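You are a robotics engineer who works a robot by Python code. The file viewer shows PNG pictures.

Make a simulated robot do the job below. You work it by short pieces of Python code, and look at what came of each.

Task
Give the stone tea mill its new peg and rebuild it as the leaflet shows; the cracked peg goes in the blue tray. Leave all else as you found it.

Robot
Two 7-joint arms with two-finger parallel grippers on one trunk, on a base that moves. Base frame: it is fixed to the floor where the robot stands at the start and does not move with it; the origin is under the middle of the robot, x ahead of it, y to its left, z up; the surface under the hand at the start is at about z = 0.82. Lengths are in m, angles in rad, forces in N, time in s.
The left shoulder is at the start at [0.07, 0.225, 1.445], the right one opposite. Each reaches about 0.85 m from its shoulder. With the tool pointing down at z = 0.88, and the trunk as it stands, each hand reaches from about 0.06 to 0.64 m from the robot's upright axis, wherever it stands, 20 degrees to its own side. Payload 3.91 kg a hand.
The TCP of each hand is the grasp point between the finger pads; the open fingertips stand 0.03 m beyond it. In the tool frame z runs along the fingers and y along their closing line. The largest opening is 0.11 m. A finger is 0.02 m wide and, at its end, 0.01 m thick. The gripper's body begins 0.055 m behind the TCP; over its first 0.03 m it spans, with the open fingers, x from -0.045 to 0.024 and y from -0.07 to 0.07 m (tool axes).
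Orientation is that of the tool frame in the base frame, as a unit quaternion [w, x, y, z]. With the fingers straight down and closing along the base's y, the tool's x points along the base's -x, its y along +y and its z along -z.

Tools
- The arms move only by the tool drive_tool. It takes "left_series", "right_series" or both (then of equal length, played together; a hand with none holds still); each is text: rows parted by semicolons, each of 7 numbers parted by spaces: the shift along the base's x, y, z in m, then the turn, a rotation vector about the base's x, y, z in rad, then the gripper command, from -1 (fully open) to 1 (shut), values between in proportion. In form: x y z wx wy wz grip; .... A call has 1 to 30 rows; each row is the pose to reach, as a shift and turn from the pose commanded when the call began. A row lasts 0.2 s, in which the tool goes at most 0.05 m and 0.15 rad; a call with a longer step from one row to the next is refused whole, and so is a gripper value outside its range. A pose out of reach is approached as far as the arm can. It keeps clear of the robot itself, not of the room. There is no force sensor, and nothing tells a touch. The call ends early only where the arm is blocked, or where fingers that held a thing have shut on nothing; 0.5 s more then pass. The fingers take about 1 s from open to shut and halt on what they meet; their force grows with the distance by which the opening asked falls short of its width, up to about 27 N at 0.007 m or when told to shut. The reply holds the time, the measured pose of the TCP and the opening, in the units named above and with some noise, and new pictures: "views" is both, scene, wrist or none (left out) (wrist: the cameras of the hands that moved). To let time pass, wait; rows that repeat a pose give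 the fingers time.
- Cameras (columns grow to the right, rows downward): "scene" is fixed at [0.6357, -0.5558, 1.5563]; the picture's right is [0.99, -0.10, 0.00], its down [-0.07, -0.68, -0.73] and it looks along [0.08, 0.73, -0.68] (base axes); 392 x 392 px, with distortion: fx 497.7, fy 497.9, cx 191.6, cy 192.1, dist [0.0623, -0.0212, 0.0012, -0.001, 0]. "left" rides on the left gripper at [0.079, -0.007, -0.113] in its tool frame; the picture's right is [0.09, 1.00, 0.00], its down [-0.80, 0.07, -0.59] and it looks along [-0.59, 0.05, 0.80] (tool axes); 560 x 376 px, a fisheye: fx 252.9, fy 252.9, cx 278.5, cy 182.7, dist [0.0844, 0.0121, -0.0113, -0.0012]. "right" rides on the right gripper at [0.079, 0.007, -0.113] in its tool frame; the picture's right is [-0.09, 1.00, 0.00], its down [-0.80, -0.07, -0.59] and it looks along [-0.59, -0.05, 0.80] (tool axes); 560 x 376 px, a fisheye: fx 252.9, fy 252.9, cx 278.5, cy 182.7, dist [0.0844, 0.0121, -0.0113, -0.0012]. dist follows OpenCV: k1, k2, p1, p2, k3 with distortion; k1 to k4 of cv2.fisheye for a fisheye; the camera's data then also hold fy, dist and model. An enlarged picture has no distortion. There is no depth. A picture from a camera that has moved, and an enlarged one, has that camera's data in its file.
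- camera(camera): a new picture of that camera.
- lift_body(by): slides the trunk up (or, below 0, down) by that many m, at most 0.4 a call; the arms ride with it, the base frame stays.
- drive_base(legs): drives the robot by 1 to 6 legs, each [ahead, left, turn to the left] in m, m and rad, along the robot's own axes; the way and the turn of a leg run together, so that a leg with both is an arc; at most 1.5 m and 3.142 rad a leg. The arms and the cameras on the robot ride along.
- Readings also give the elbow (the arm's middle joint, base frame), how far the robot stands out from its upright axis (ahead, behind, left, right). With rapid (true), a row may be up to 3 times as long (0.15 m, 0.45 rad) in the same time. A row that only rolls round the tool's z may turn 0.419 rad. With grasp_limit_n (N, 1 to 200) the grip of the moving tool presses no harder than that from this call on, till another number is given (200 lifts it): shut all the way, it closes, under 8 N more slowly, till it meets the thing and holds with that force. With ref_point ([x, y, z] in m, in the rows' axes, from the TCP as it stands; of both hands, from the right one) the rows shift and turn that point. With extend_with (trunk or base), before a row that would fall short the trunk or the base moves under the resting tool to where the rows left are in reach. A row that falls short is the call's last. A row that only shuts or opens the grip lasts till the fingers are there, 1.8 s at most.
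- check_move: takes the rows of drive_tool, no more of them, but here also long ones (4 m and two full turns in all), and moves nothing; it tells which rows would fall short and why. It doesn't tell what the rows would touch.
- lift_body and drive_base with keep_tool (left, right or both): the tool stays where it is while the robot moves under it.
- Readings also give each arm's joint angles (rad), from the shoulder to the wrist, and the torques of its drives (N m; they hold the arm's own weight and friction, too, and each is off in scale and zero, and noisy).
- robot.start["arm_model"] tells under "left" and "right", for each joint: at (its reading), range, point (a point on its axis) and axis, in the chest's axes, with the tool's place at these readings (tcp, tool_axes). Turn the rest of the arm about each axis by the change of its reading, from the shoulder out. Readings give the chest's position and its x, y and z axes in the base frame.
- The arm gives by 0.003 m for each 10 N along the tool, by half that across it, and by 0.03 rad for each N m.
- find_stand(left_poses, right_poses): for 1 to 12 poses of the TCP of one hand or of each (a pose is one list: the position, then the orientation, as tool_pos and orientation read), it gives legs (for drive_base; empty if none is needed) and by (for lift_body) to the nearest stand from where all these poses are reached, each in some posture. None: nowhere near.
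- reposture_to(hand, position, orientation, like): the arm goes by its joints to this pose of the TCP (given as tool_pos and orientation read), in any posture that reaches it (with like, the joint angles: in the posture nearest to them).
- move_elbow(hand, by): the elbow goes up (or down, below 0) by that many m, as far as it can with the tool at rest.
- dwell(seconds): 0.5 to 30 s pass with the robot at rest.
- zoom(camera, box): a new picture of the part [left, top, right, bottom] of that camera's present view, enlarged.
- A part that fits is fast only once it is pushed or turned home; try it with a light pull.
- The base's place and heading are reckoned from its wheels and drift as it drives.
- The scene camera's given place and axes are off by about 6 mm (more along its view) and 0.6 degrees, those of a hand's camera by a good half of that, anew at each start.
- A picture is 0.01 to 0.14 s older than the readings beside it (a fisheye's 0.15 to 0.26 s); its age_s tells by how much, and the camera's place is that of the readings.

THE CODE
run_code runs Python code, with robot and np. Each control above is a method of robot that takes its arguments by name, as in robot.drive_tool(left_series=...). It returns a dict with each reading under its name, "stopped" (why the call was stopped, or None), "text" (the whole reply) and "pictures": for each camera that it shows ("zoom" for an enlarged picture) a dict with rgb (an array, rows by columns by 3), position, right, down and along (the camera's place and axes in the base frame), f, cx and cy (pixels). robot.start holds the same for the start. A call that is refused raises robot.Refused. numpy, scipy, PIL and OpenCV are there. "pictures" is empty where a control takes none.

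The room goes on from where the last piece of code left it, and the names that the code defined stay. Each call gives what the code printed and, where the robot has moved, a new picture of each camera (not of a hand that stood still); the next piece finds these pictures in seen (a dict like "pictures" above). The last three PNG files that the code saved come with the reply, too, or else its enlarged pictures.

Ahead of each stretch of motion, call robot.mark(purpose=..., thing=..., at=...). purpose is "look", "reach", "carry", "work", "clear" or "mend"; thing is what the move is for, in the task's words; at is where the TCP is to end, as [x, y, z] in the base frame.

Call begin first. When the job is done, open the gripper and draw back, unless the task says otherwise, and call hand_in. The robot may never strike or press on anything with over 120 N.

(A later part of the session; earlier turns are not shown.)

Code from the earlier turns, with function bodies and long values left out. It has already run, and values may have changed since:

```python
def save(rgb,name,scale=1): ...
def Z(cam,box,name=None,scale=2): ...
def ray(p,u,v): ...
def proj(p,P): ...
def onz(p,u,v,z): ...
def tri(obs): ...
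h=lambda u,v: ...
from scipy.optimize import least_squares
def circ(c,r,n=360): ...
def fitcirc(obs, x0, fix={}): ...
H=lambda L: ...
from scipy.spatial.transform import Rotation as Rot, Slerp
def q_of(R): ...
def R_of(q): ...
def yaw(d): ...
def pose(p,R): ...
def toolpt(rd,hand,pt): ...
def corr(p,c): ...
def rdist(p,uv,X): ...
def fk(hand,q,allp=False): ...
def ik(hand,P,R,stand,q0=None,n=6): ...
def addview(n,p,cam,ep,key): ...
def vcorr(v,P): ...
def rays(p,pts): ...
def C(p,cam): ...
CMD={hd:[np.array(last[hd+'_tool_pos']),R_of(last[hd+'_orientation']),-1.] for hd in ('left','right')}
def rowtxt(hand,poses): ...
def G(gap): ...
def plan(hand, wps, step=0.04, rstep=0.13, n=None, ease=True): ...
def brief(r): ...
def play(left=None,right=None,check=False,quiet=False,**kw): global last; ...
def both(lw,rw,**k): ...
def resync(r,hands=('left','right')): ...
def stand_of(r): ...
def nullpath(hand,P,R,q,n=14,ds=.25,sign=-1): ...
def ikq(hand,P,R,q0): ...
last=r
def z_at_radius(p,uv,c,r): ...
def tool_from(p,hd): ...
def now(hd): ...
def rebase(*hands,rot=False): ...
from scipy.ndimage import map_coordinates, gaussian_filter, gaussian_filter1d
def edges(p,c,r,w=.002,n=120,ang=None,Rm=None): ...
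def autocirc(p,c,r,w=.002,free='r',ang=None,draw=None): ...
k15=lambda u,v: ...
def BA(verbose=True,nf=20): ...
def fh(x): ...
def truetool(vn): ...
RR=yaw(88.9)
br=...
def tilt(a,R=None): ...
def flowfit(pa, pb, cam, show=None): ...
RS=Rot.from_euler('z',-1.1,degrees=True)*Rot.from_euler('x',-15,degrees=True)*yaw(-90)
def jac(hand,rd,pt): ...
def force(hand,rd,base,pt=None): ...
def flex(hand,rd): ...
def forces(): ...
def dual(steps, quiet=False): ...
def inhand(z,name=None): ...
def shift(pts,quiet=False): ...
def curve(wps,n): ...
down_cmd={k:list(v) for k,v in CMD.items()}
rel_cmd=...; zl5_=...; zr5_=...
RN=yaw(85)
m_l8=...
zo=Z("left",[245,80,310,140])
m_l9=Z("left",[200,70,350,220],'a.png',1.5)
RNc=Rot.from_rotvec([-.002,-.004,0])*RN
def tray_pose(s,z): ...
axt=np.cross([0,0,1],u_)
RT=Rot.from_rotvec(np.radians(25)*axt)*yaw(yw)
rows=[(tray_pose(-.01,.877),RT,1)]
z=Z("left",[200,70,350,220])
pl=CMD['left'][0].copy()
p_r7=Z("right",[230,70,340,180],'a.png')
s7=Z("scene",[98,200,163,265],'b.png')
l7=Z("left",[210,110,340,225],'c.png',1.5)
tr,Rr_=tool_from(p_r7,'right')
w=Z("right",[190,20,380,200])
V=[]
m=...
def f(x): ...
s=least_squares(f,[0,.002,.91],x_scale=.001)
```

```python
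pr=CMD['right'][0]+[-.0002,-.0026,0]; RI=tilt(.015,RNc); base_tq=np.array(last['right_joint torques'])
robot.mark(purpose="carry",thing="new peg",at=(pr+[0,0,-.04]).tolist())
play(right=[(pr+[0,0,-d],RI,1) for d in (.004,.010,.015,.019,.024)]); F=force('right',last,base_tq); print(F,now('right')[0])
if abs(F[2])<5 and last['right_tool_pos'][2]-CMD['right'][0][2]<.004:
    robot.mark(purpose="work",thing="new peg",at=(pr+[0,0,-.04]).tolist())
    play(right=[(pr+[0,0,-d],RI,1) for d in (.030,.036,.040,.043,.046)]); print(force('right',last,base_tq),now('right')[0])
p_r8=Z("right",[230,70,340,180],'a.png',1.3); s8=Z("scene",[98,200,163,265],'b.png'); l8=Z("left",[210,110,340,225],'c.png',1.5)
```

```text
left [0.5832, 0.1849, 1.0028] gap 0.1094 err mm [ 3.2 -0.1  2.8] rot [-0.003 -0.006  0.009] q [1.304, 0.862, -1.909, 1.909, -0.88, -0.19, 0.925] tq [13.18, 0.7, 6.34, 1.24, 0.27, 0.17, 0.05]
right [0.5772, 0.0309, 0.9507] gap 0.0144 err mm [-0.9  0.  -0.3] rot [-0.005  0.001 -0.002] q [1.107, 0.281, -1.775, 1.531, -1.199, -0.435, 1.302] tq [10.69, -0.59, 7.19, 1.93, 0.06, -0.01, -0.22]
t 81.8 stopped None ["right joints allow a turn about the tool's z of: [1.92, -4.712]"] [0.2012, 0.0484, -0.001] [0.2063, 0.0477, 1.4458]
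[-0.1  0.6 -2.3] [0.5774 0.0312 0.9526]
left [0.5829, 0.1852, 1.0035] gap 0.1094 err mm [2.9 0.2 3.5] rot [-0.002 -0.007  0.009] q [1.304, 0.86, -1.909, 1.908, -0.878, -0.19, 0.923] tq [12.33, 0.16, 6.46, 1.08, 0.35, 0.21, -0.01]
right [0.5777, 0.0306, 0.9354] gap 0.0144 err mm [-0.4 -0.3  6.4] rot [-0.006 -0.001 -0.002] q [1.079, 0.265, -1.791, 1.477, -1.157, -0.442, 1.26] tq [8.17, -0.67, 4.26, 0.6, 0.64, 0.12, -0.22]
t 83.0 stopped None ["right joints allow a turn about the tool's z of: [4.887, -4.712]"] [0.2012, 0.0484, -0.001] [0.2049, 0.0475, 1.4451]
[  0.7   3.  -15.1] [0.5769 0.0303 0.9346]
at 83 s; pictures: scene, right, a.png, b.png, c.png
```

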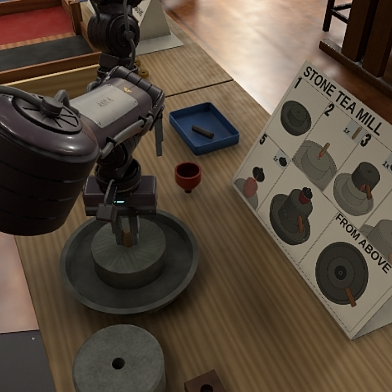

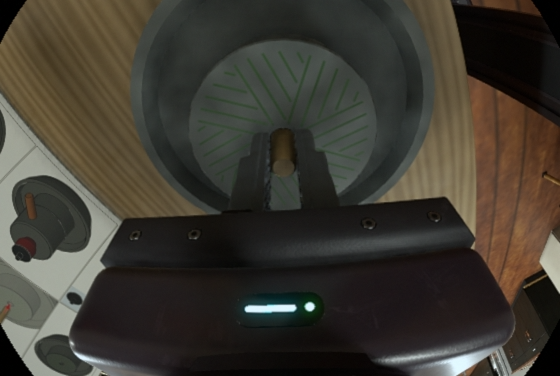

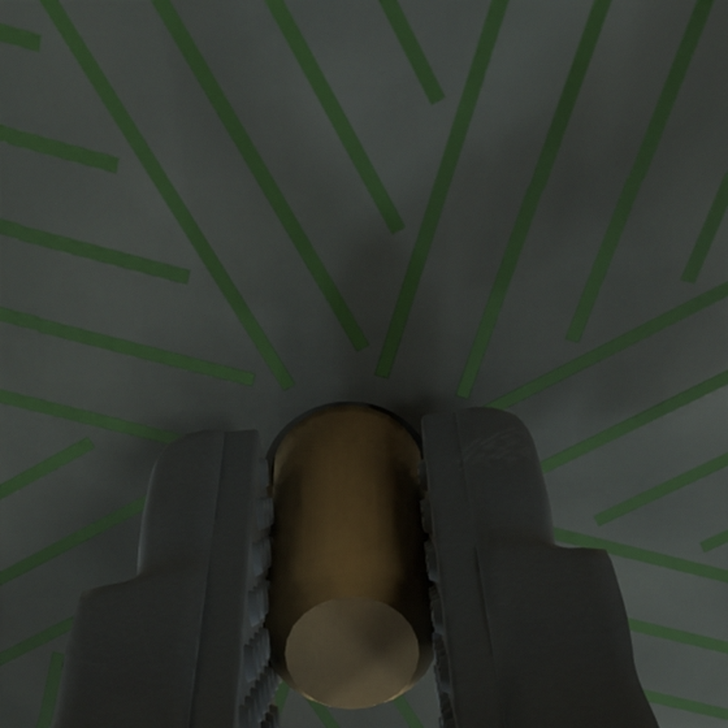

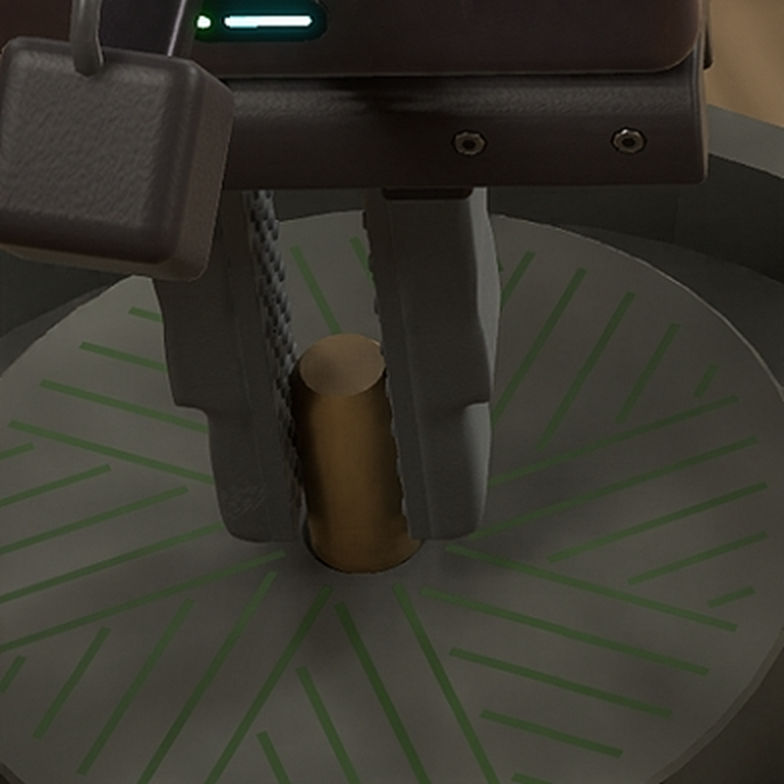

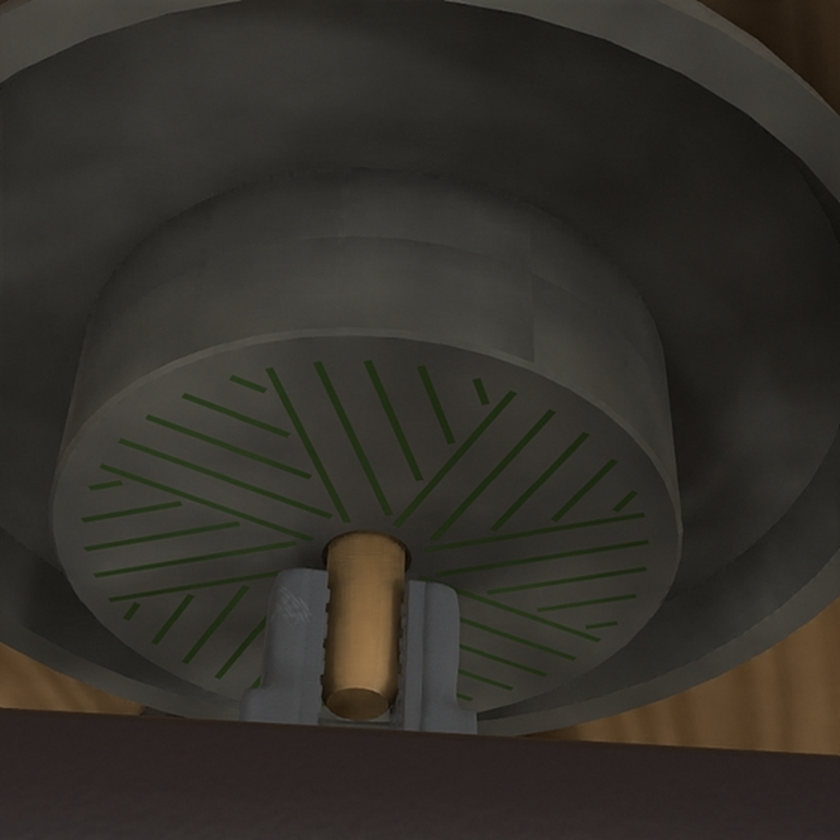

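```python
def pegtop():
    s=Z("scene",[98,200,163,265]); m=C(s,'scene'); x,n,N,_=autocirc(m,onz(m,*h(342,365),.929),.006,w=.002,free=''); return s,x[:2],n
print(pegtop()[1:])
pr=CMD['right'][0].copy()
robot.mark(purpose="work",thing="new peg",at=[.5777,.0306,.935])
play(right=[(pr+[0,0,-d],RI,1) for d in (.0025,.005)]); print(force('right',last,base_tq),now('right')[0]); s9,*o=pegtop(); print(o)
zc=last['right_tool_pos'][2]
play(right=[(np.r_[pr[:2],zc+d],RI,1) for d in (-.005,-.001,.002)]); print(force('right',last,base_tq),now('right')[0]); s10,*o=pegtop(); print(o)
save(br(np.hstack([s8['rgb'][120:330,100:260],s9['rgb'][120:330,100:260],s10['rgb'][120:330,100:260]])),'a.png',3)
```

```text
(array([0.5787, 0.031 ]), np.int64(110))
left [0.5826, 0.1846, 1.0027] gap 0.1094 err mm [ 2.6 -0.4  2.7] rot [-0.004 -0.005  0.01 ] q [1.304, 0.86, -1.909, 1.906, -0.88, -0.188, 0.923] tq [12.97, -0.2, 6.47, 0.98, 0.21, 0.22, 0.04]
right [0.5784, 0.0321, 0.9323] gap 0.0145 err mm [0.3 1.2 8.3] rot [0.002 0.002 0.001] q [1.075, 0.265, -1.791, 1.464, -1.145, -0.433, 1.243] tq [7.33, 1.91, 2.14, -0.85, 0.41, -0.66, -0.32]
t 83.7 stopped None ["right joints allow a turn about the tool's z of: [4.887, -4.712]"] [0.2012, 0.0483, -0.001] [0.2034, 0.0491, 1.4453]
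[  3.7   0.7 -22.3] [0.5782 0.0325 0.9327]
[array([0.5793, 0.0326]), np.int64(103)]
left [0.5836, 0.1851, 1.0031] gap 0.1094 err mm [3.6 0.1 3.1] rot [-0.003 -0.006  0.009] q [1.306, 0.862, -1.908, 1.913, -0.881, -0.192, 0.927] tq [12.88, 0.95, 6.11, 1.31, 0.27, 0.08, 0.1]
right [0.5783, 0.032, 0.9346] gap 0.0144 err mm [0.2 1.1 0.3] rot [ 0.004  0.003 -0.002] q [1.077, 0.276, -1.785, 1.489, -1.15, -0.442, 1.257] tq [11.42, 0.75, 6.67, 1.83, -1.01, -0.68, -0.24]
t 84.6 stopped None ["right joints allow a turn about the tool's z of: [2.094, -4.712]"] [0.2013, 0.0484, -0.001] [0.2077, 0.0497, 1.4449]
[ 0.5 -4.1  1. ] [0.5764 0.0316 0.9353]
[array([0.5791, 0.0337]), np.int64(105)]
at 85 s; pictures: scene, a.png
```

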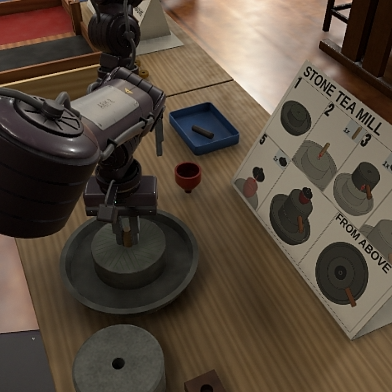

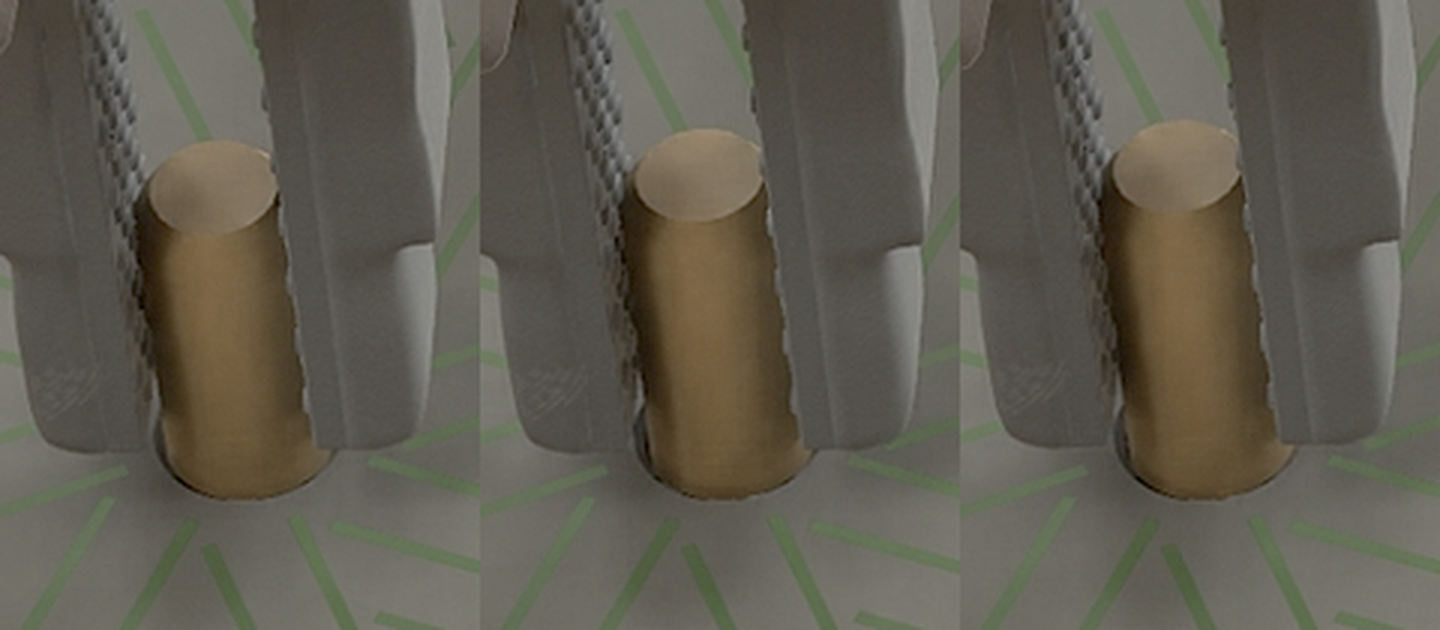

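```python
pr=CMD['right'][0].copy()
play(right=[(pr+[0,.001,.0028],RI,1)]); print(force('right',last,base_tq),now('right')[0]); s11,*o=pegtop(); print(o)
save(br(np.hstack([s9['rgb'][120:330,100:260],s10['rgb'][120:330,100:260],s11['rgb'][120:330,100:260]])),'a.png',3)
```

```text
left [0.5836, 0.1849, 1.0031] gap 0.1094 err mm [ 3.6 -0.1  3.1] rot [-0.003 -0.006  0.009] q [1.306, 0.862, -1.909, 1.913, -0.88, -0.192, 0.927] tq [12.2, 0.56, 6.17, 1.27, 0.29, 0.05, 0.09]
right [0.578, 0.0311, 0.9361] gap 0.0144 err mm [-0.1 -0.8 -1. ] rot [ 0.001  0.001 -0.002] q [1.08, 0.276, -1.784, 1.494, -1.157, -0.443, 1.264] tq [11.37, 1.11, 6.71, 1.71, -1.04, -0.15, -0.25]
t 85.1 stopped None ["right joints allow a turn about the tool's z of: [2.094, -4.712]"] [0.2013, 0.0484, -0.001] [0.2078, 0.0495, 1.445]
[-1.1 -3.8  1.7] [0.5784 0.032  0.9371]
[array([0.579 , 0.0308]), np.int64(55)]
at 85 s; pictures: scene, a.png
```

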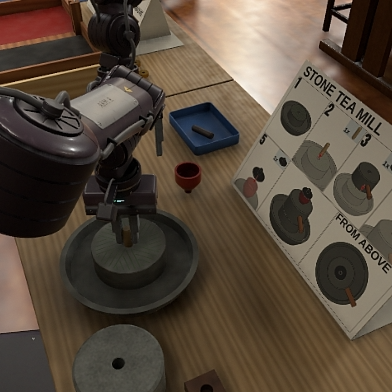

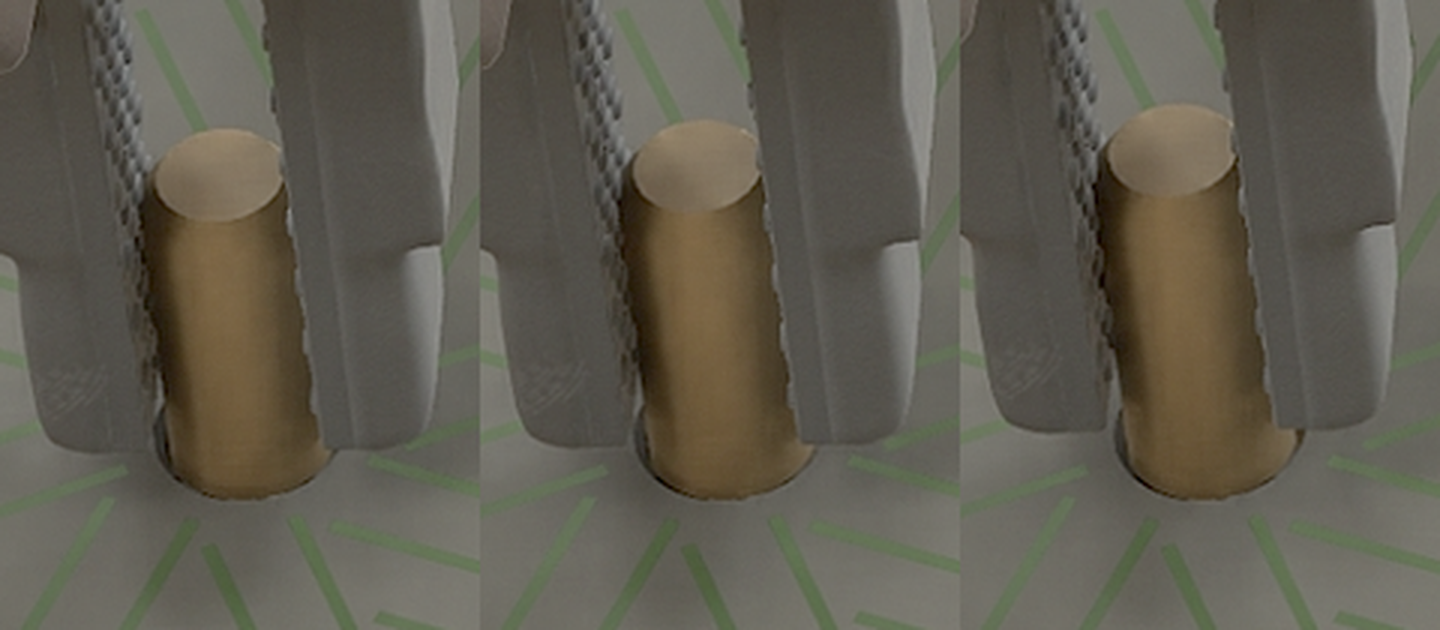

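```python
def green(p): 
    im=p['rgb'].astype(float); return (im[:,:,1]-(im[:,:,0]+im[:,:,2])/2)/(im.mean(2)+10)
REF=C(m_l8,'left'); gx,gy=np.meshgrid(np.arange(-.058,.058,.0006),np.arange(-.058,.058,.0006)); rr_=np.hypot(gx,gy); mk=(rr_<.058)&(rr_>.011)
H0=np.array([.578,.0321,.895]); GP=np.stack([gx[mk],gy[mk],0*gx[mk]],1)+H0
def reg(p,cam):
    m=C(p,cam); x=np.zeros(6); sp=np.r_[[.002]*3,[.003]*3]
    for sg in (.0016,.0008,.0004):
        sa=sg*REF['f']/np.linalg.norm(REF['position']-H0); sb=sg*m['f']/np.linalg.norm(m['position']-H0)
        ga=gaussian_filter(green(m_l8),sa)-gaussian_filter(green(m_l8),sa*5); gb=gaussian_filter(green(p),sb)-gaussian_filter(green(p),sb*5)
        uv=proj(m,GP); ok=(uv.min(1)>8)&(uv.max(1)<p['rgb'].shape[0]-8); P=GP[ok]
        uv=proj(REF,P); ia=map_coordinates(ga,[uv[:,1],uv[:,0]],order=1); ia/=ia.std()
        def f(x):
            uv=proj(corr(m,x),P); ib=map_coordinates(gb,[uv[:,1],uv[:,0]],order=1); return np.r_[(ib/ib.std()-ia)*.3,x/sp]
        s=least_squares(f,x,x_scale=.001); x=s.x
    return corr(m,x),x,np.std(s.fun[:-6])/.3
def topray(p,cam,uv):
    m,x,e=reg(p,cam); c,n,N,_=autocirc(m,onz(m,*uv,.93),.006,w=.0008,free='r'); print(x,round(e,2),c,n); return (m,*proj(m,c[:3])[0])
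print('old',tri([topray(zo,'left',k15(423,579)),topray(m_l9,'left',k15(425,566))]))
print('new',tri([topray(p_r8,'right',(352/1.3,653/1.3)),topray(l8,'left',k15(357,703)),topray(s8,'scene',h(342,365))]))
```

```text
[-0.      0.0001 -0.0003  0.0002  0.     -0.0001] 0.16 [0.5779 0.0315 0.93   0.0061] 113
[ 0.001   0.001  -0.001  -0.      0.0005  0.0005] 0.51 [0.5778 0.032  0.93   0.0059] 112
old (array([0.578 , 0.0306, 0.9277]), [np.float64(2.4662757131723614e-05), np.float64(2.4662757131720518e-05)])
[-0.0006 -0.0002 -0.0005 -0.0005  0.001  -0.0002] 0.69 [0.5775 0.0305 0.93   0.0059] 117
[ 0.0003  0.0002  0.0019 -0.0004 -0.0013 -0.0002] 0.61 [0.5776 0.0319 0.93   0.0058] 108
[-0.0015  0.0001  0.0052 -0.0002 -0.0005 -0.0003] 0.61 [0.5776 0.0304 0.93   0.0059] 119
new (array([0.5776, 0.0309, 0.9294]), [np.float64(4.18722420065654e-05), np.float64(6.67032432446526e-05), np.float64(2.9842019152850235e-05)])
at 85 s; pictures: none, as the robot has not moved
```

```python
pr=CMD['right'][0].copy(); xy=pr[:2]+[0,.0003]
robot.mark(purpose="work",thing="new peg",at=[.578,.032,.959])
P_=lambda z,dy=0:np.r_[xy+[0,dy],z]
play(right=[(P_(.9315),RI,1),(P_(.9315),RI,G(.027)),(P_(.942),RI,G(.027)),(P_(.956),RNc,G(.027)),(P_(.965),RNc,G(.027))],quiet=True)
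s12=Z("scene",[98,200,163,265]); l12=Z("left",[210,110,340,225])
print('free',tri([topray(l12,'left',k15(359,702)),topray(s12,'scene',h(344,359))]))
play(right=[(P_(.965),RNc,1),(P_(.960),RNc,1),(P_(.955,-.0008),RNc,1),(P_(.950,-.0018),RNc,1),(P_(.946,-.0026),RNc,1)]); print(force('right',last,base_tq),now('right')[0])
s13=Z("scene",[98,200,163,265]); l13=Z("left",[210,110,340,225])
save(br(np.hstack([s[ 'rgb'][120:330,100:260] for s in (s9,s12,s13)])),'a.png',3)
save(br(np.hstack([s[ 'rgb'][330:490,170:320] for s in (l8,l12,l13)])),'b.png',3)
```

```text
[-0.0008  0.0011  0.0009  0.0017 -0.002   0.0001] 0.46 [0.5779 0.0324 0.93   0.0059] 115
[-0.0014  0.      0.005  -0.0002 -0.0005 -0.0003] 0.5 [0.5779 0.0308 0.93   0.0059] 117
free (array([0.5778, 0.0314, 0.9294]), [np.float64(2.9923676444395328e-05), np.float64(2.9923676444340566e-05)])
left [0.5812, 0.1841, 1.0032] gap 0.1094 err mm [ 1.2 -0.9  3.2] rot [-0.002 -0.007  0.009] q [1.304, 0.857, -1.909, 1.902, -0.878, -0.187, 0.923] tq [12.58, 0.55, 6.4, 0.82, 0.23, 0.24, -0.01]
right [0.5749, 0.0304, 0.9599] gap 0.0 err mm [-3.2  0.8 13.9] rot [ 0.002  0.001 -0.002] q [1.119, 0.274, -1.768, 1.538, -1.225, -0.426, 1.323] tq [3.91, 0.83, -0.7, -2.56, 0.92, -0.42, -0.36]
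t 89.3 stopped None ["right joints allow a turn about the tool's z of: [1.92, -4.712]"] [0.2012, 0.0483, -0.001] [0.201, 0.0476, 1.4456]
[  4.    3.2 -35.1] [0.5758 0.0307 0.9592]
at 89 s; pictures: scene, right, a.png, b.png
```

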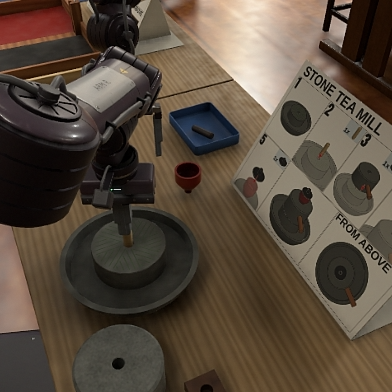

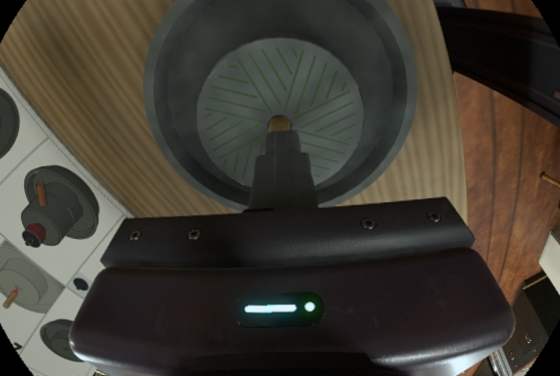

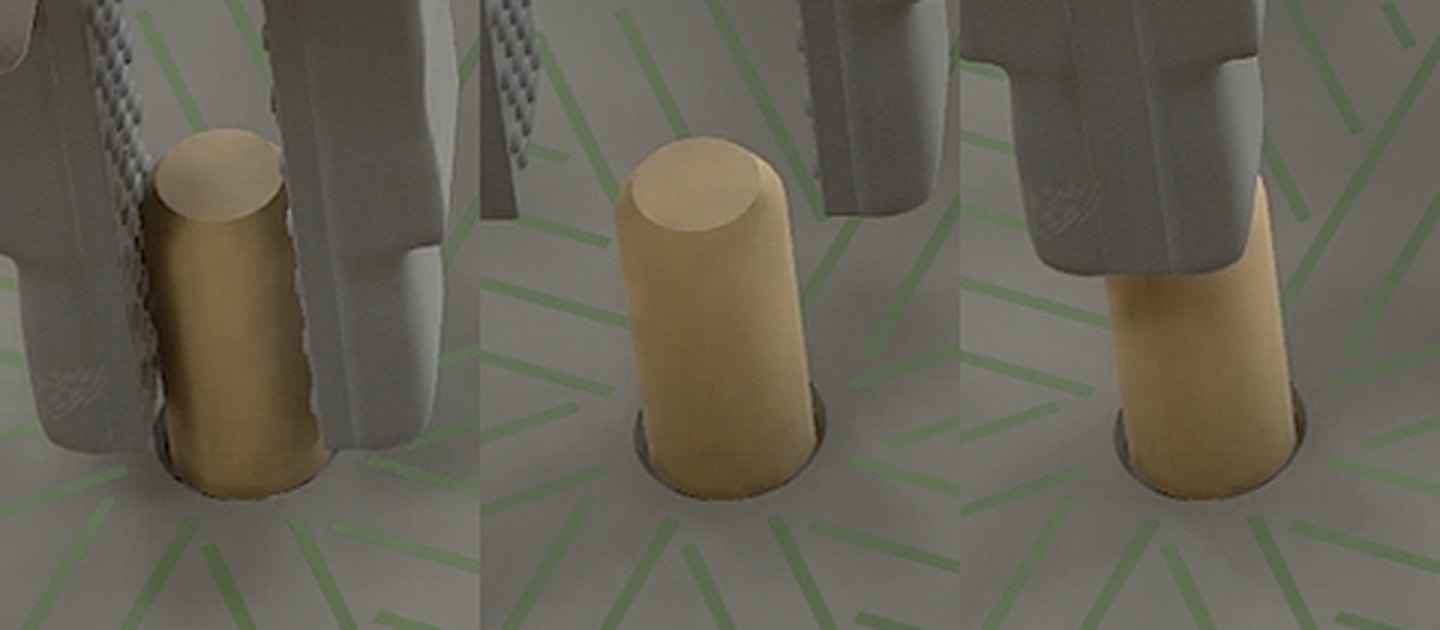

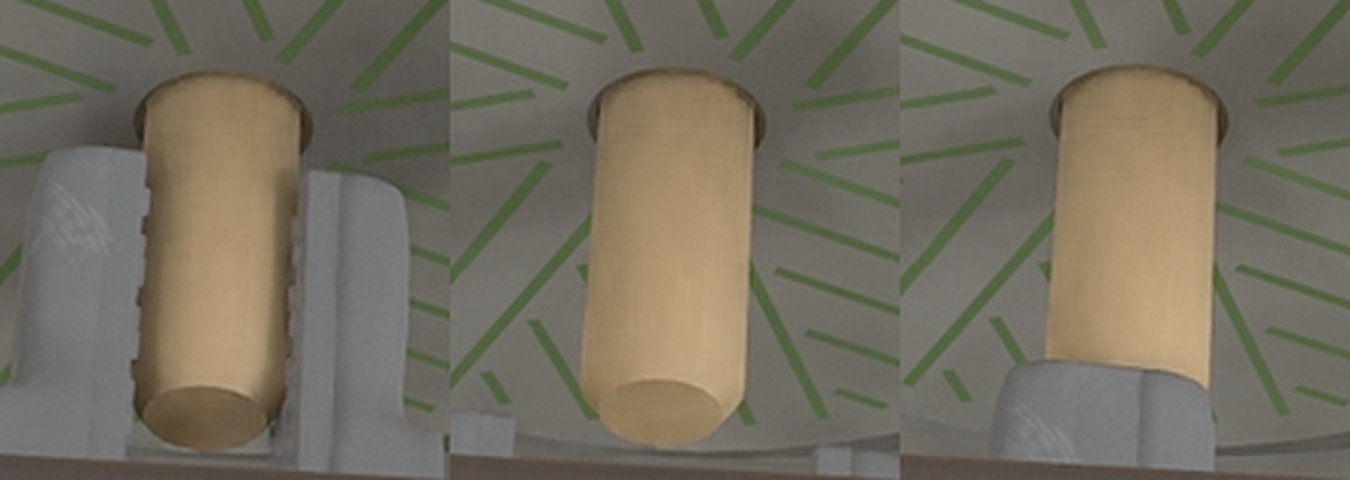

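```python
robot.mark(purpose="clear",thing="new peg",at=[.578,.031,.98])
play(right=[(P_(.956,-.001),RNc,1),(P_(.966),RNc,1),(P_(.978),RNc,G(.02))],quiet=True)
l14=Z("left",[210,110,340,225]); s14=Z("scene",[98,200,163,265]); print('peg',tri([topray(l14,'left',k15(359,702)),topray(s14,'scene',h(344,359))]))
SG2=np.array([.5605,-.2590,.8550]); LS2=np.array([.5628,-.1365,.8925])
eL=np.array([.001,0,.002]); eR=np.array([-.0005,-.001,.001])
robot.mark(purpose="reach",thing="upper stone",at=SG2.tolist())
rw=[([.570,-.11,.975],yaw(87),G(.045)),(SG2-eR+[0,-.008,.075],RR,G(.045)),(SG2-eR+[0,-.007,.03],RR,G(.045)),(SG2-eR+[0,-.005,0],RR,G(.04))]
lw=[([.574,.055,.995],RS,-1),(LS2-eL+[.002,.045,.065],RS,-1),(LS2-eL+[0,.025,.025],RS,-1),(LS2-eL+[0,.014,0],RS,-1)]
a,b=both(lw,rw,step=.028); print(len(a),[round(p[0][1]-q[0][1],3) for p,q in zip(a,b)])
rr=robot.check_move(left_series=rowtxt('left',a),right_series=rowtxt('right',b)); print(rr['text'])
if 'every row' in rr['text']:
    play(a,b); print(now('left')[0],now('right')[0]); BL2=np.array(last['left_joint torques']); BR2=np.array(last['right_joint torques'])
    z=Z("left",[140,0,430,240]); zr6_=Z("right",[160,20,420,240])
    save(br(np.hstack([zl5_['rgb'],z['rgb']])),'a.png',1.3); save(br(np.hstack([zr5_['rgb'],zr6_['rgb']])),'b.png',1.3)
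    print(autocirc(C(z,'left'),[.561,-.1885,.8865],.0615,w=.002,free='',ang=np.arange(30,151,3))[:3])
```

```text
[-0.0005  0.0021  0.0027  0.0007 -0.0011  0.001 ] 0.45 [0.5778 0.0326 0.93   0.0059] 118
[-0.0014 -0.      0.0048 -0.0002 -0.0005 -0.0004] 0.44 [0.5778 0.031  0.93   0.0059] 116
peg (array([0.5777, 0.0316, 0.9294]), [np.float64(2.4450721367176264e-05), np.float64(2.4450721366980918e-05)])
14 [np.float64(0.154), np.float64(0.156), np.float64(0.158), np.float64(0.159), np.float64(0.161), np.float64(0.164), np.float64(0.171), np.float64(0.179), np.float64(0.184), np.float64(0.181), np.float64(0.169), np.float64(0.159), np.float64(0.15), np.float64(0.14)]
every row is in reach
left [0.5607, -0.1229, 0.891] gap 0.1094 err mm [-1.1 -0.4  0.5] rot [ 0.001 -0.004  0.01 ] q [0.99, -0.183, -1.925, 1.007, -0.808, -0.257, 1.11] tq [13.95, -6.22, 5.53, 1.26, 0.37, 0.07, 0.05]
right [0.5594, -0.2656, 0.8547] gap 0.0399 err mm [-1.6 -2.6  0.7] rot [-0.001  0.004 -0.003] q [0.976, 0.941, -1.925, 1.511, -0.705, -0.295, 0.527] tq [9.24, 4.76, 5.07, 1.01, -0.08, -0.04, -0.24]
t 94.7 stopped None ["left joints allow a turn about the tool's z of: [1.222, -2.618]", "right joints allow a turn about the tool's z of: [2.793, -3.84]"] [0.2012, 0.0484, -0.001] [0.2052, 0.0431, 1.4462]
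[ 0.5605 -0.1236  0.8909] [ 0.5572 -0.2651  0.8543]
(array([ 0.5618, -0.1885,  0.8865,  0.0615]), np.int64(34), 41)
at 95 s; pictures: scene, right, left, a.png, b.png
```

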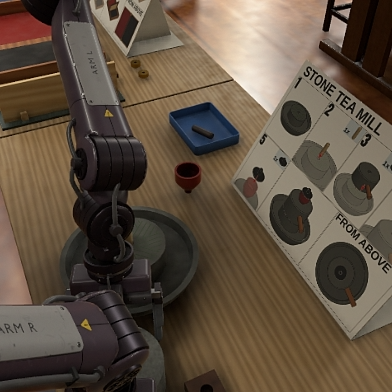

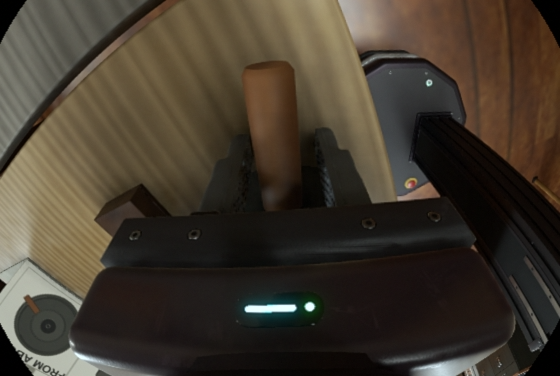

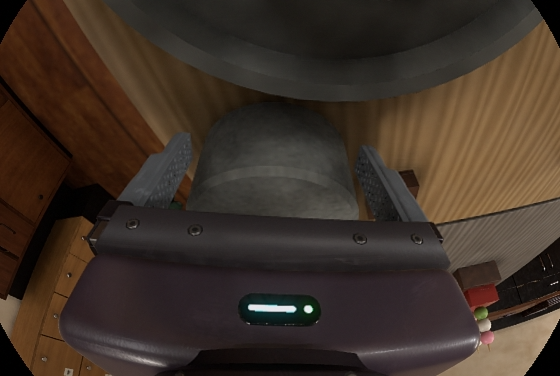

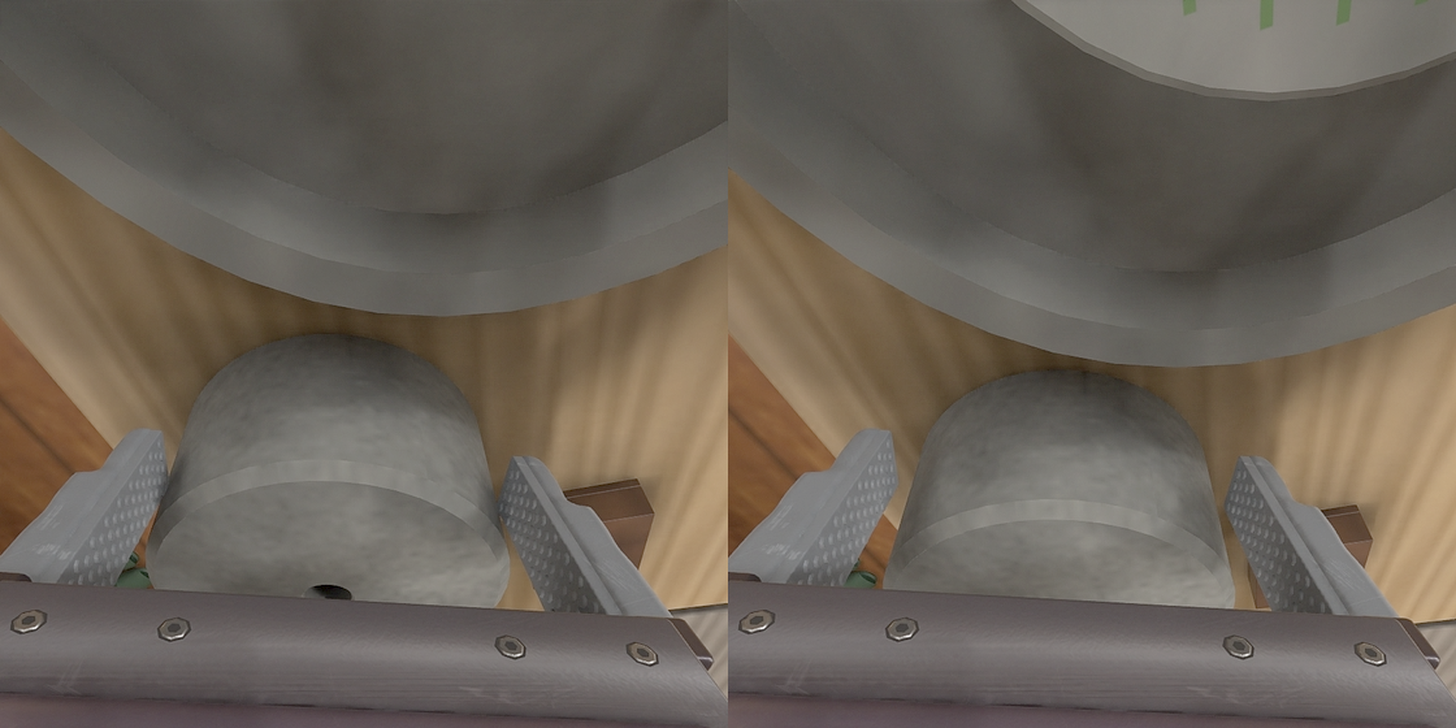

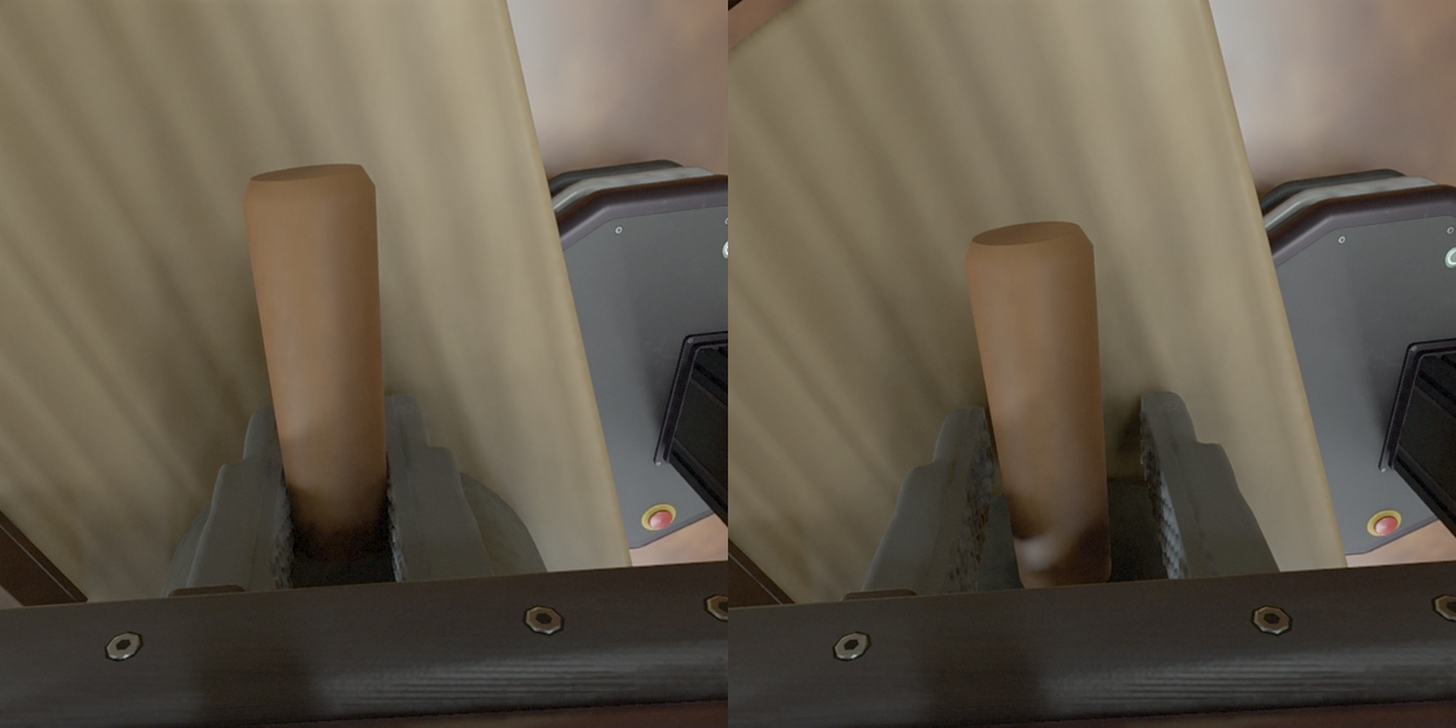

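```python
def conv(cm):
    return {'left':[cm['left'][0]+[-.0008,-.003,.0028],Rot.from_rotvec([-.013,0,-.004])*cm['left'][1],-1],'right':[cm['right'][0]+[.0012,-.001,-.0005],cm['right'][1],1]}
rc,dc=conv(rel_cmd),conv(down_cmd); print(rc['left'][0],rc['right'][0],CMD['left'][0],CMD['right'][0])
k13=lambda u,v:(u/1.3,v/1.3)
print(onz(C(zr5_,'right'),*k13(306,173),.858)-tool_from(zr5_,'right')[0],onz(C(zr6_,'right'),*k13(1026-728,234),.858)-tool_from(zr6_,'right')[0])
l0=CMD['left'][0].copy(); r0=CMD['right'][0].copy(); L1,R1=rc['left'],rc['right']; L1[0]=L1[0]+[0,0,-.002]; dc['left'][0]=dc['left'][0]+[0,0,-.002]
robot.mark(purpose="reach",thing="upper stone",at=SG2.tolist())
play([((l0+L1[0])/2+[0,.002,0],RS,-1),(L1[0]+[0,.003,0],L1[1],-1),(L1[0]+[0,.003,0],L1[1],-1)],[((r0+R1[0])/2,R1[1],G(.036)),(R1[0],R1[1],G(.03)),(R1[0],R1[1],1)],grasp_limit_n=200)
BL,BR=BL2,BR2; forces()
if .019<last['right_finger_gap']<.024 and not last['stopped']:
    dl=dc['left'][0]-CMD['left'][0]; dr=dc['right'][0]-CMD['right'][0]
    dual([(dl*u,-.015*u,dr*u,.015*u) for u in (.25,.5,.75,1)])
    z=Z("left",[140,0,430,240]); zr6_=Z("right",[160,20,420,240]); inhand(z)
    save(br(np.hstack([z['rgb'],zr6_['rgb']])),'a.png',1.5)
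```

```text
[ 0.5619 -0.1376  0.8947] [ 0.5612 -0.2583  0.854 ] [ 0.5618 -0.1225  0.8905] [ 0.561 -0.263  0.854]
[-0.0012 -0.0641  0.0012] [ 0.0009 -0.0558  0.0037]
left [0.5614, -0.1346, 0.8942] gap 0.1095 err mm [-0.5 -0.   1.5] rot [ 0.007 -0.003  0.008] q [1.002, -0.222, -1.943, 0.977, -0.803, -0.23, 1.126] tq [12.26, -7.54, 5.77, 2.55, 0.59, 0.54, -0.08]
right [0.5601, -0.2605, 0.8544] gap 0.0214 err mm [-1.1 -2.2  0.4] rot [-0.002  0.003 -0.006] q [0.976, 0.93, -1.922, 1.515, -0.71, -0.3, 0.531] tq [8.19, 4.06, 4.6, 1.74, -0.8, 0.42, -0.29]
t 96.2 stopped None ["left joints allow a turn about the tool's z of: [1.047, -2.443]", "right joints allow a turn about the tool's z of: [2.793, -3.84]"] [0.2013, 0.0484, -0.001] [0.2057, 0.0438, 1.4441]
F left [-1.8 -2.2 -1.5] (array([5.1, 1. , 0.2]), array([0.002, 0.003, 0.001])) F right [-3.2  0.8  3. ] (array([ 3.3, -0.6, -0.1]), array([-0.002,  0.004,  0.   ]))
left [0.5623, -0.1362, 0.8927] gap 0.1101 err mm [ 0.4 13.4  0. ] rot [ 0.036 -0.001  0.005] q [0.998, -0.246, -1.941, 0.934, -0.824, -0.218, 1.115] tq [11.74, -18.95, 11.55, 4.53, 6.19, 1.91, 0.08]
right [0.5606, -0.2594, 0.8537] gap 0.0214 err mm [ -0.6 -20.6  -0.3] rot [-0.02   0.003 -0.02 ] q [0.988, 0.92, -1.941, 1.513, -0.707, -0.3, 0.555] tq [6.39, -12.55, 9.3, 16.46, 4.01, 8.43, -0.19]
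t 97.3 stopped None ["left joints allow a turn about the tool's z of: [0.524, -1.92]", "right joints allow a turn about the tool's z of: [5.236, -3.84]"] [0.2012, 0.0482, -0.001] [0.2052, 0.042, 1.4455]
F left [  1.2 -25.4  -9. ] (array([ 3.2,  1.7, -1.5]), array([-0.002,  0.003,  0.002])) F right [-6.9 40.5 -2.3] (array([ 3.4,  0.7, -1.7]), array([-0.001,  0.005, -0.002]))
[ 0.5633 -0.1378  0.8938] [ 0.5593 -0.2577  0.8541]
top [ 0.5644 -0.1856  0.889 ] 19 46 above tip mm [  1.5 -30.6  21.7] bottom [ 0.5622 -0.1873  0.822 ] 29 31
at 97 s; pictures: scene, right, left, a.png
```

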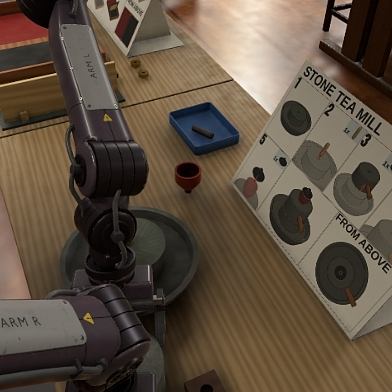

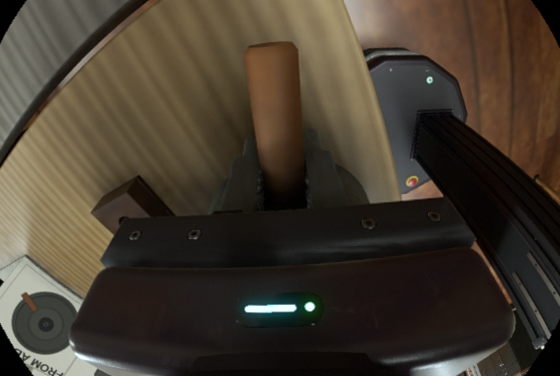

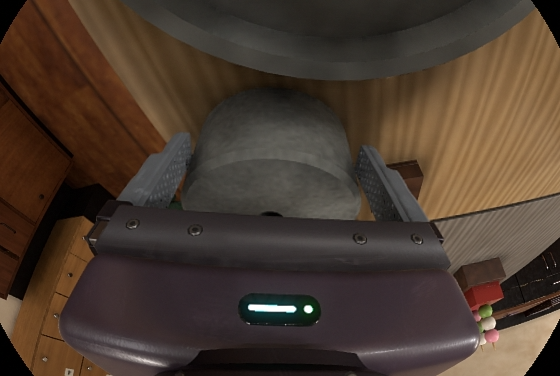

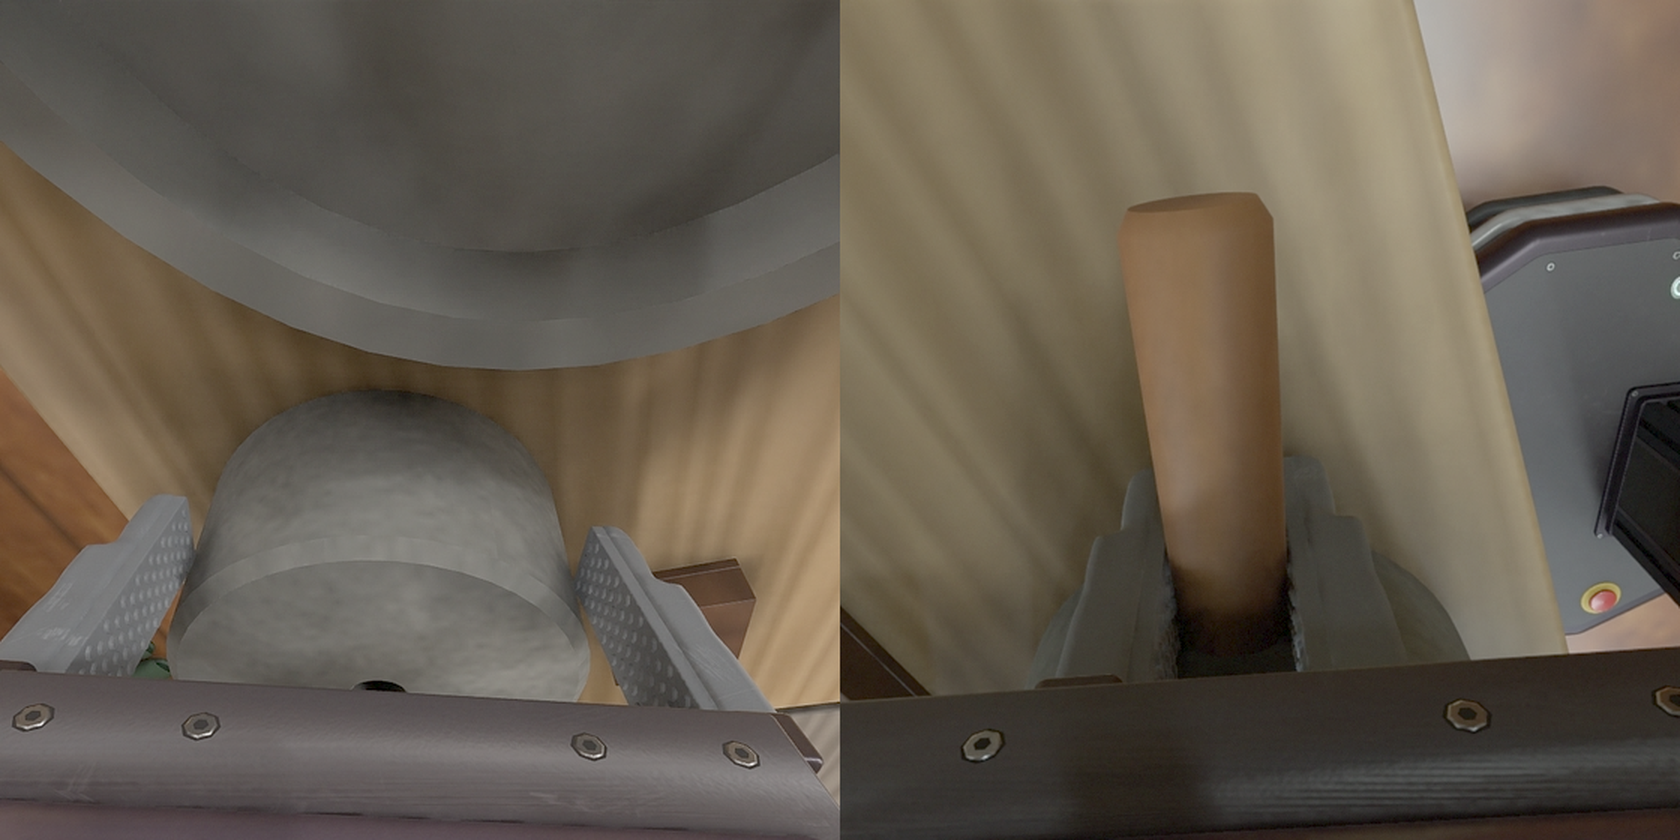

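```python
def inhand(z,name=None,dz=.021):
    m=C(z,'left'); tp,Rt=tool_from(z,'left'); tip=tp+Rt.apply([-.01,0,.03]); best=None
    for d in (dz-.003,dz,dz+.003):
        o=autocirc(m,tip+[-.0005,-.0345,d],.0615,w=.0015,free='z',ang=np.arange(20,161,3))
        if best is None or o[1]>best[1]: best=o
    x,n,N,_=best
    xb,nb,Nb,_=autocirc(m,x[:3]-[0,-.001,.067],.0645,w=.002,free='',ang=np.arange(45,136,3))
    print('top',x[:3],n,N,'above tip mm',((x[:3]-tip)*1000).round(1),'bottom',xb[:3],nb,Nb)
    return x[:3]-tip,xb[:3]
d0,_=inhand(z)
robot.mark(purpose="carry",thing="upper stone",at=[.577,-.039,.931])
dual([([0,-.0015,d],0,[0,0,d],0) for d in (.003,.007,.012,.020,.030)])
z=Z("left",[140,0,430,240]); d1,xb=inhand(z)
if abs(d1[2]-d0[2])<.002 and xb[2]>.835 and not last['stopped']:
    T_=np.array([.578,.031,.945])-xb; print(T_)
    pts=curve([[0,.003,.045],[.004,.038,.088],[.011,.118,.112],[T_[0],T_[1]-.012,.112],T_],15)
    (pl,Rl,gl),(pr,Rr_,gr)=CMD['left'],CMD['right']
    rr=robot.check_move(left_series=rowtxt('left',[(pl+p,Rl,gl) for p in pts]),right_series=rowtxt('right',[(pr+p,Rr_,gr) for p in pts])); print(rr['text'])
    if 'every row' in rr['text']:
        shift(pts)
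        z=Z("left",[140,0,430,240]); inhand(z)
zr7_=Z("right",[160,20,420,240]); zl7_=z
save(br(z['rgb']),'a.png',2); save(br(zr7_['rgb']),'b.png',2); zs7_=Z("scene",[75,200,190,315]); save(br(zs7_['rgb']),'c.png',2)
```

```text
top [ 0.5623 -0.1899  0.8886] 42 47 above tip mm [ -0.7 -34.9  21.3] bottom [ 0.5621 -0.1875  0.8216] 30 31
left [0.5623, -0.1348, 0.9133] gap 0.1101 err mm [ 0.4 16.3 -9.4] rot [ 0.06   0.002 -0.004] q [1.04, -0.227, -1.904, 1.016, -0.897, -0.25, 1.159] tq [18.31, -21.83, 18.85, 6.99, 8.18, 1.73, 0.32]
right [0.558, -0.2568, 0.8773] gap 0.0214 err mm [ -3.2 -18.   -6.7] rot [-0.038  0.007 -0.023] q [1.025, 0.967, -1.922, 1.611, -0.782, -0.346, 0.602] tq [9.86, -8.64, 12.93, 14.73, 4.15, 7.45, -0.54]
t 98.8 stopped None ["left joints allow a turn about the tool's z of: [1.222, -2.443]", "right joints allow a turn about the tool's z of: [2.618, -3.84]"] [0.2012, 0.0484, -0.001] [0.2083, 0.0404, 1.4451]
F left [  2.9 -25.6  14. ] (array([ 3.4,  2.6, -2.4]), array([-0.001,  0.004,  0.   ])) F right [-5.  36.8 11. ] (array([ 3.2,  1.9, -1.8]), array([-0.001,  0.003,  0.001]))
[ 0.5626 -0.1361  0.9136] [ 0.5583 -0.2556  0.8786]
top [ 0.5611 -0.187   0.9068] 45 47 above tip mm [ -0.9 -34.4  20.1] bottom [ 0.5608 -0.1865  0.8398] 31 31
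[0.0172 0.2175 0.1052]
every row is in reach
left [0.5787, 0.0832, 1.02] gap 0.1101 err mm [-0.4 16.7 -7.9] rot [0.062 0.002 0.007] q [1.271, 0.553, -1.799, 1.854, -1.037, -0.279, 1.187] tq [16.91, -14.73, 20.36, 9.86, 8.9, 3.06, 0.03]
right [0.577, -0.0377, 0.9809] gap 0.0214 err mm [ -1.4 -16.4  -8.3] rot [-0.034  0.017 -0.011] q [1.176, 0.492, -1.768, 1.73, -1.257, -0.396, 1.236] tq [13.24, -12.69, 20.69, 9.62, 9.94, 2.68, -0.33]
t 102.3 stopped None ["left joints allow a turn about the tool's z of: [2.793, -1.92]", "right joints allow a turn about the tool's z of: [1.745, -4.538]"] [0.2012, 0.0484, -0.001] [0.209, 0.046, 1.4461]
F left [ -1.7 -27.3  20.3] (array([ 3.7,  1.6, -1.7]), array([-0.   ,  0.007, -0.001])) F right [ 1.7 41.5 11.9] (array([ 3.9,  1.8, -3.1]), array([-0.002,  0.004,  0.002]))
[0.579  0.0831 1.0203] [ 0.5764 -0.0387  0.9814]
top [0.5786 0.0319 1.0127] 45 47 above tip mm [ -0.2 -34.7  19.4] bottom [0.5782 0.0328 0.9457] 30 31
at 102 s; pictures: scene, right, left, a.png, b.png, c.png
```

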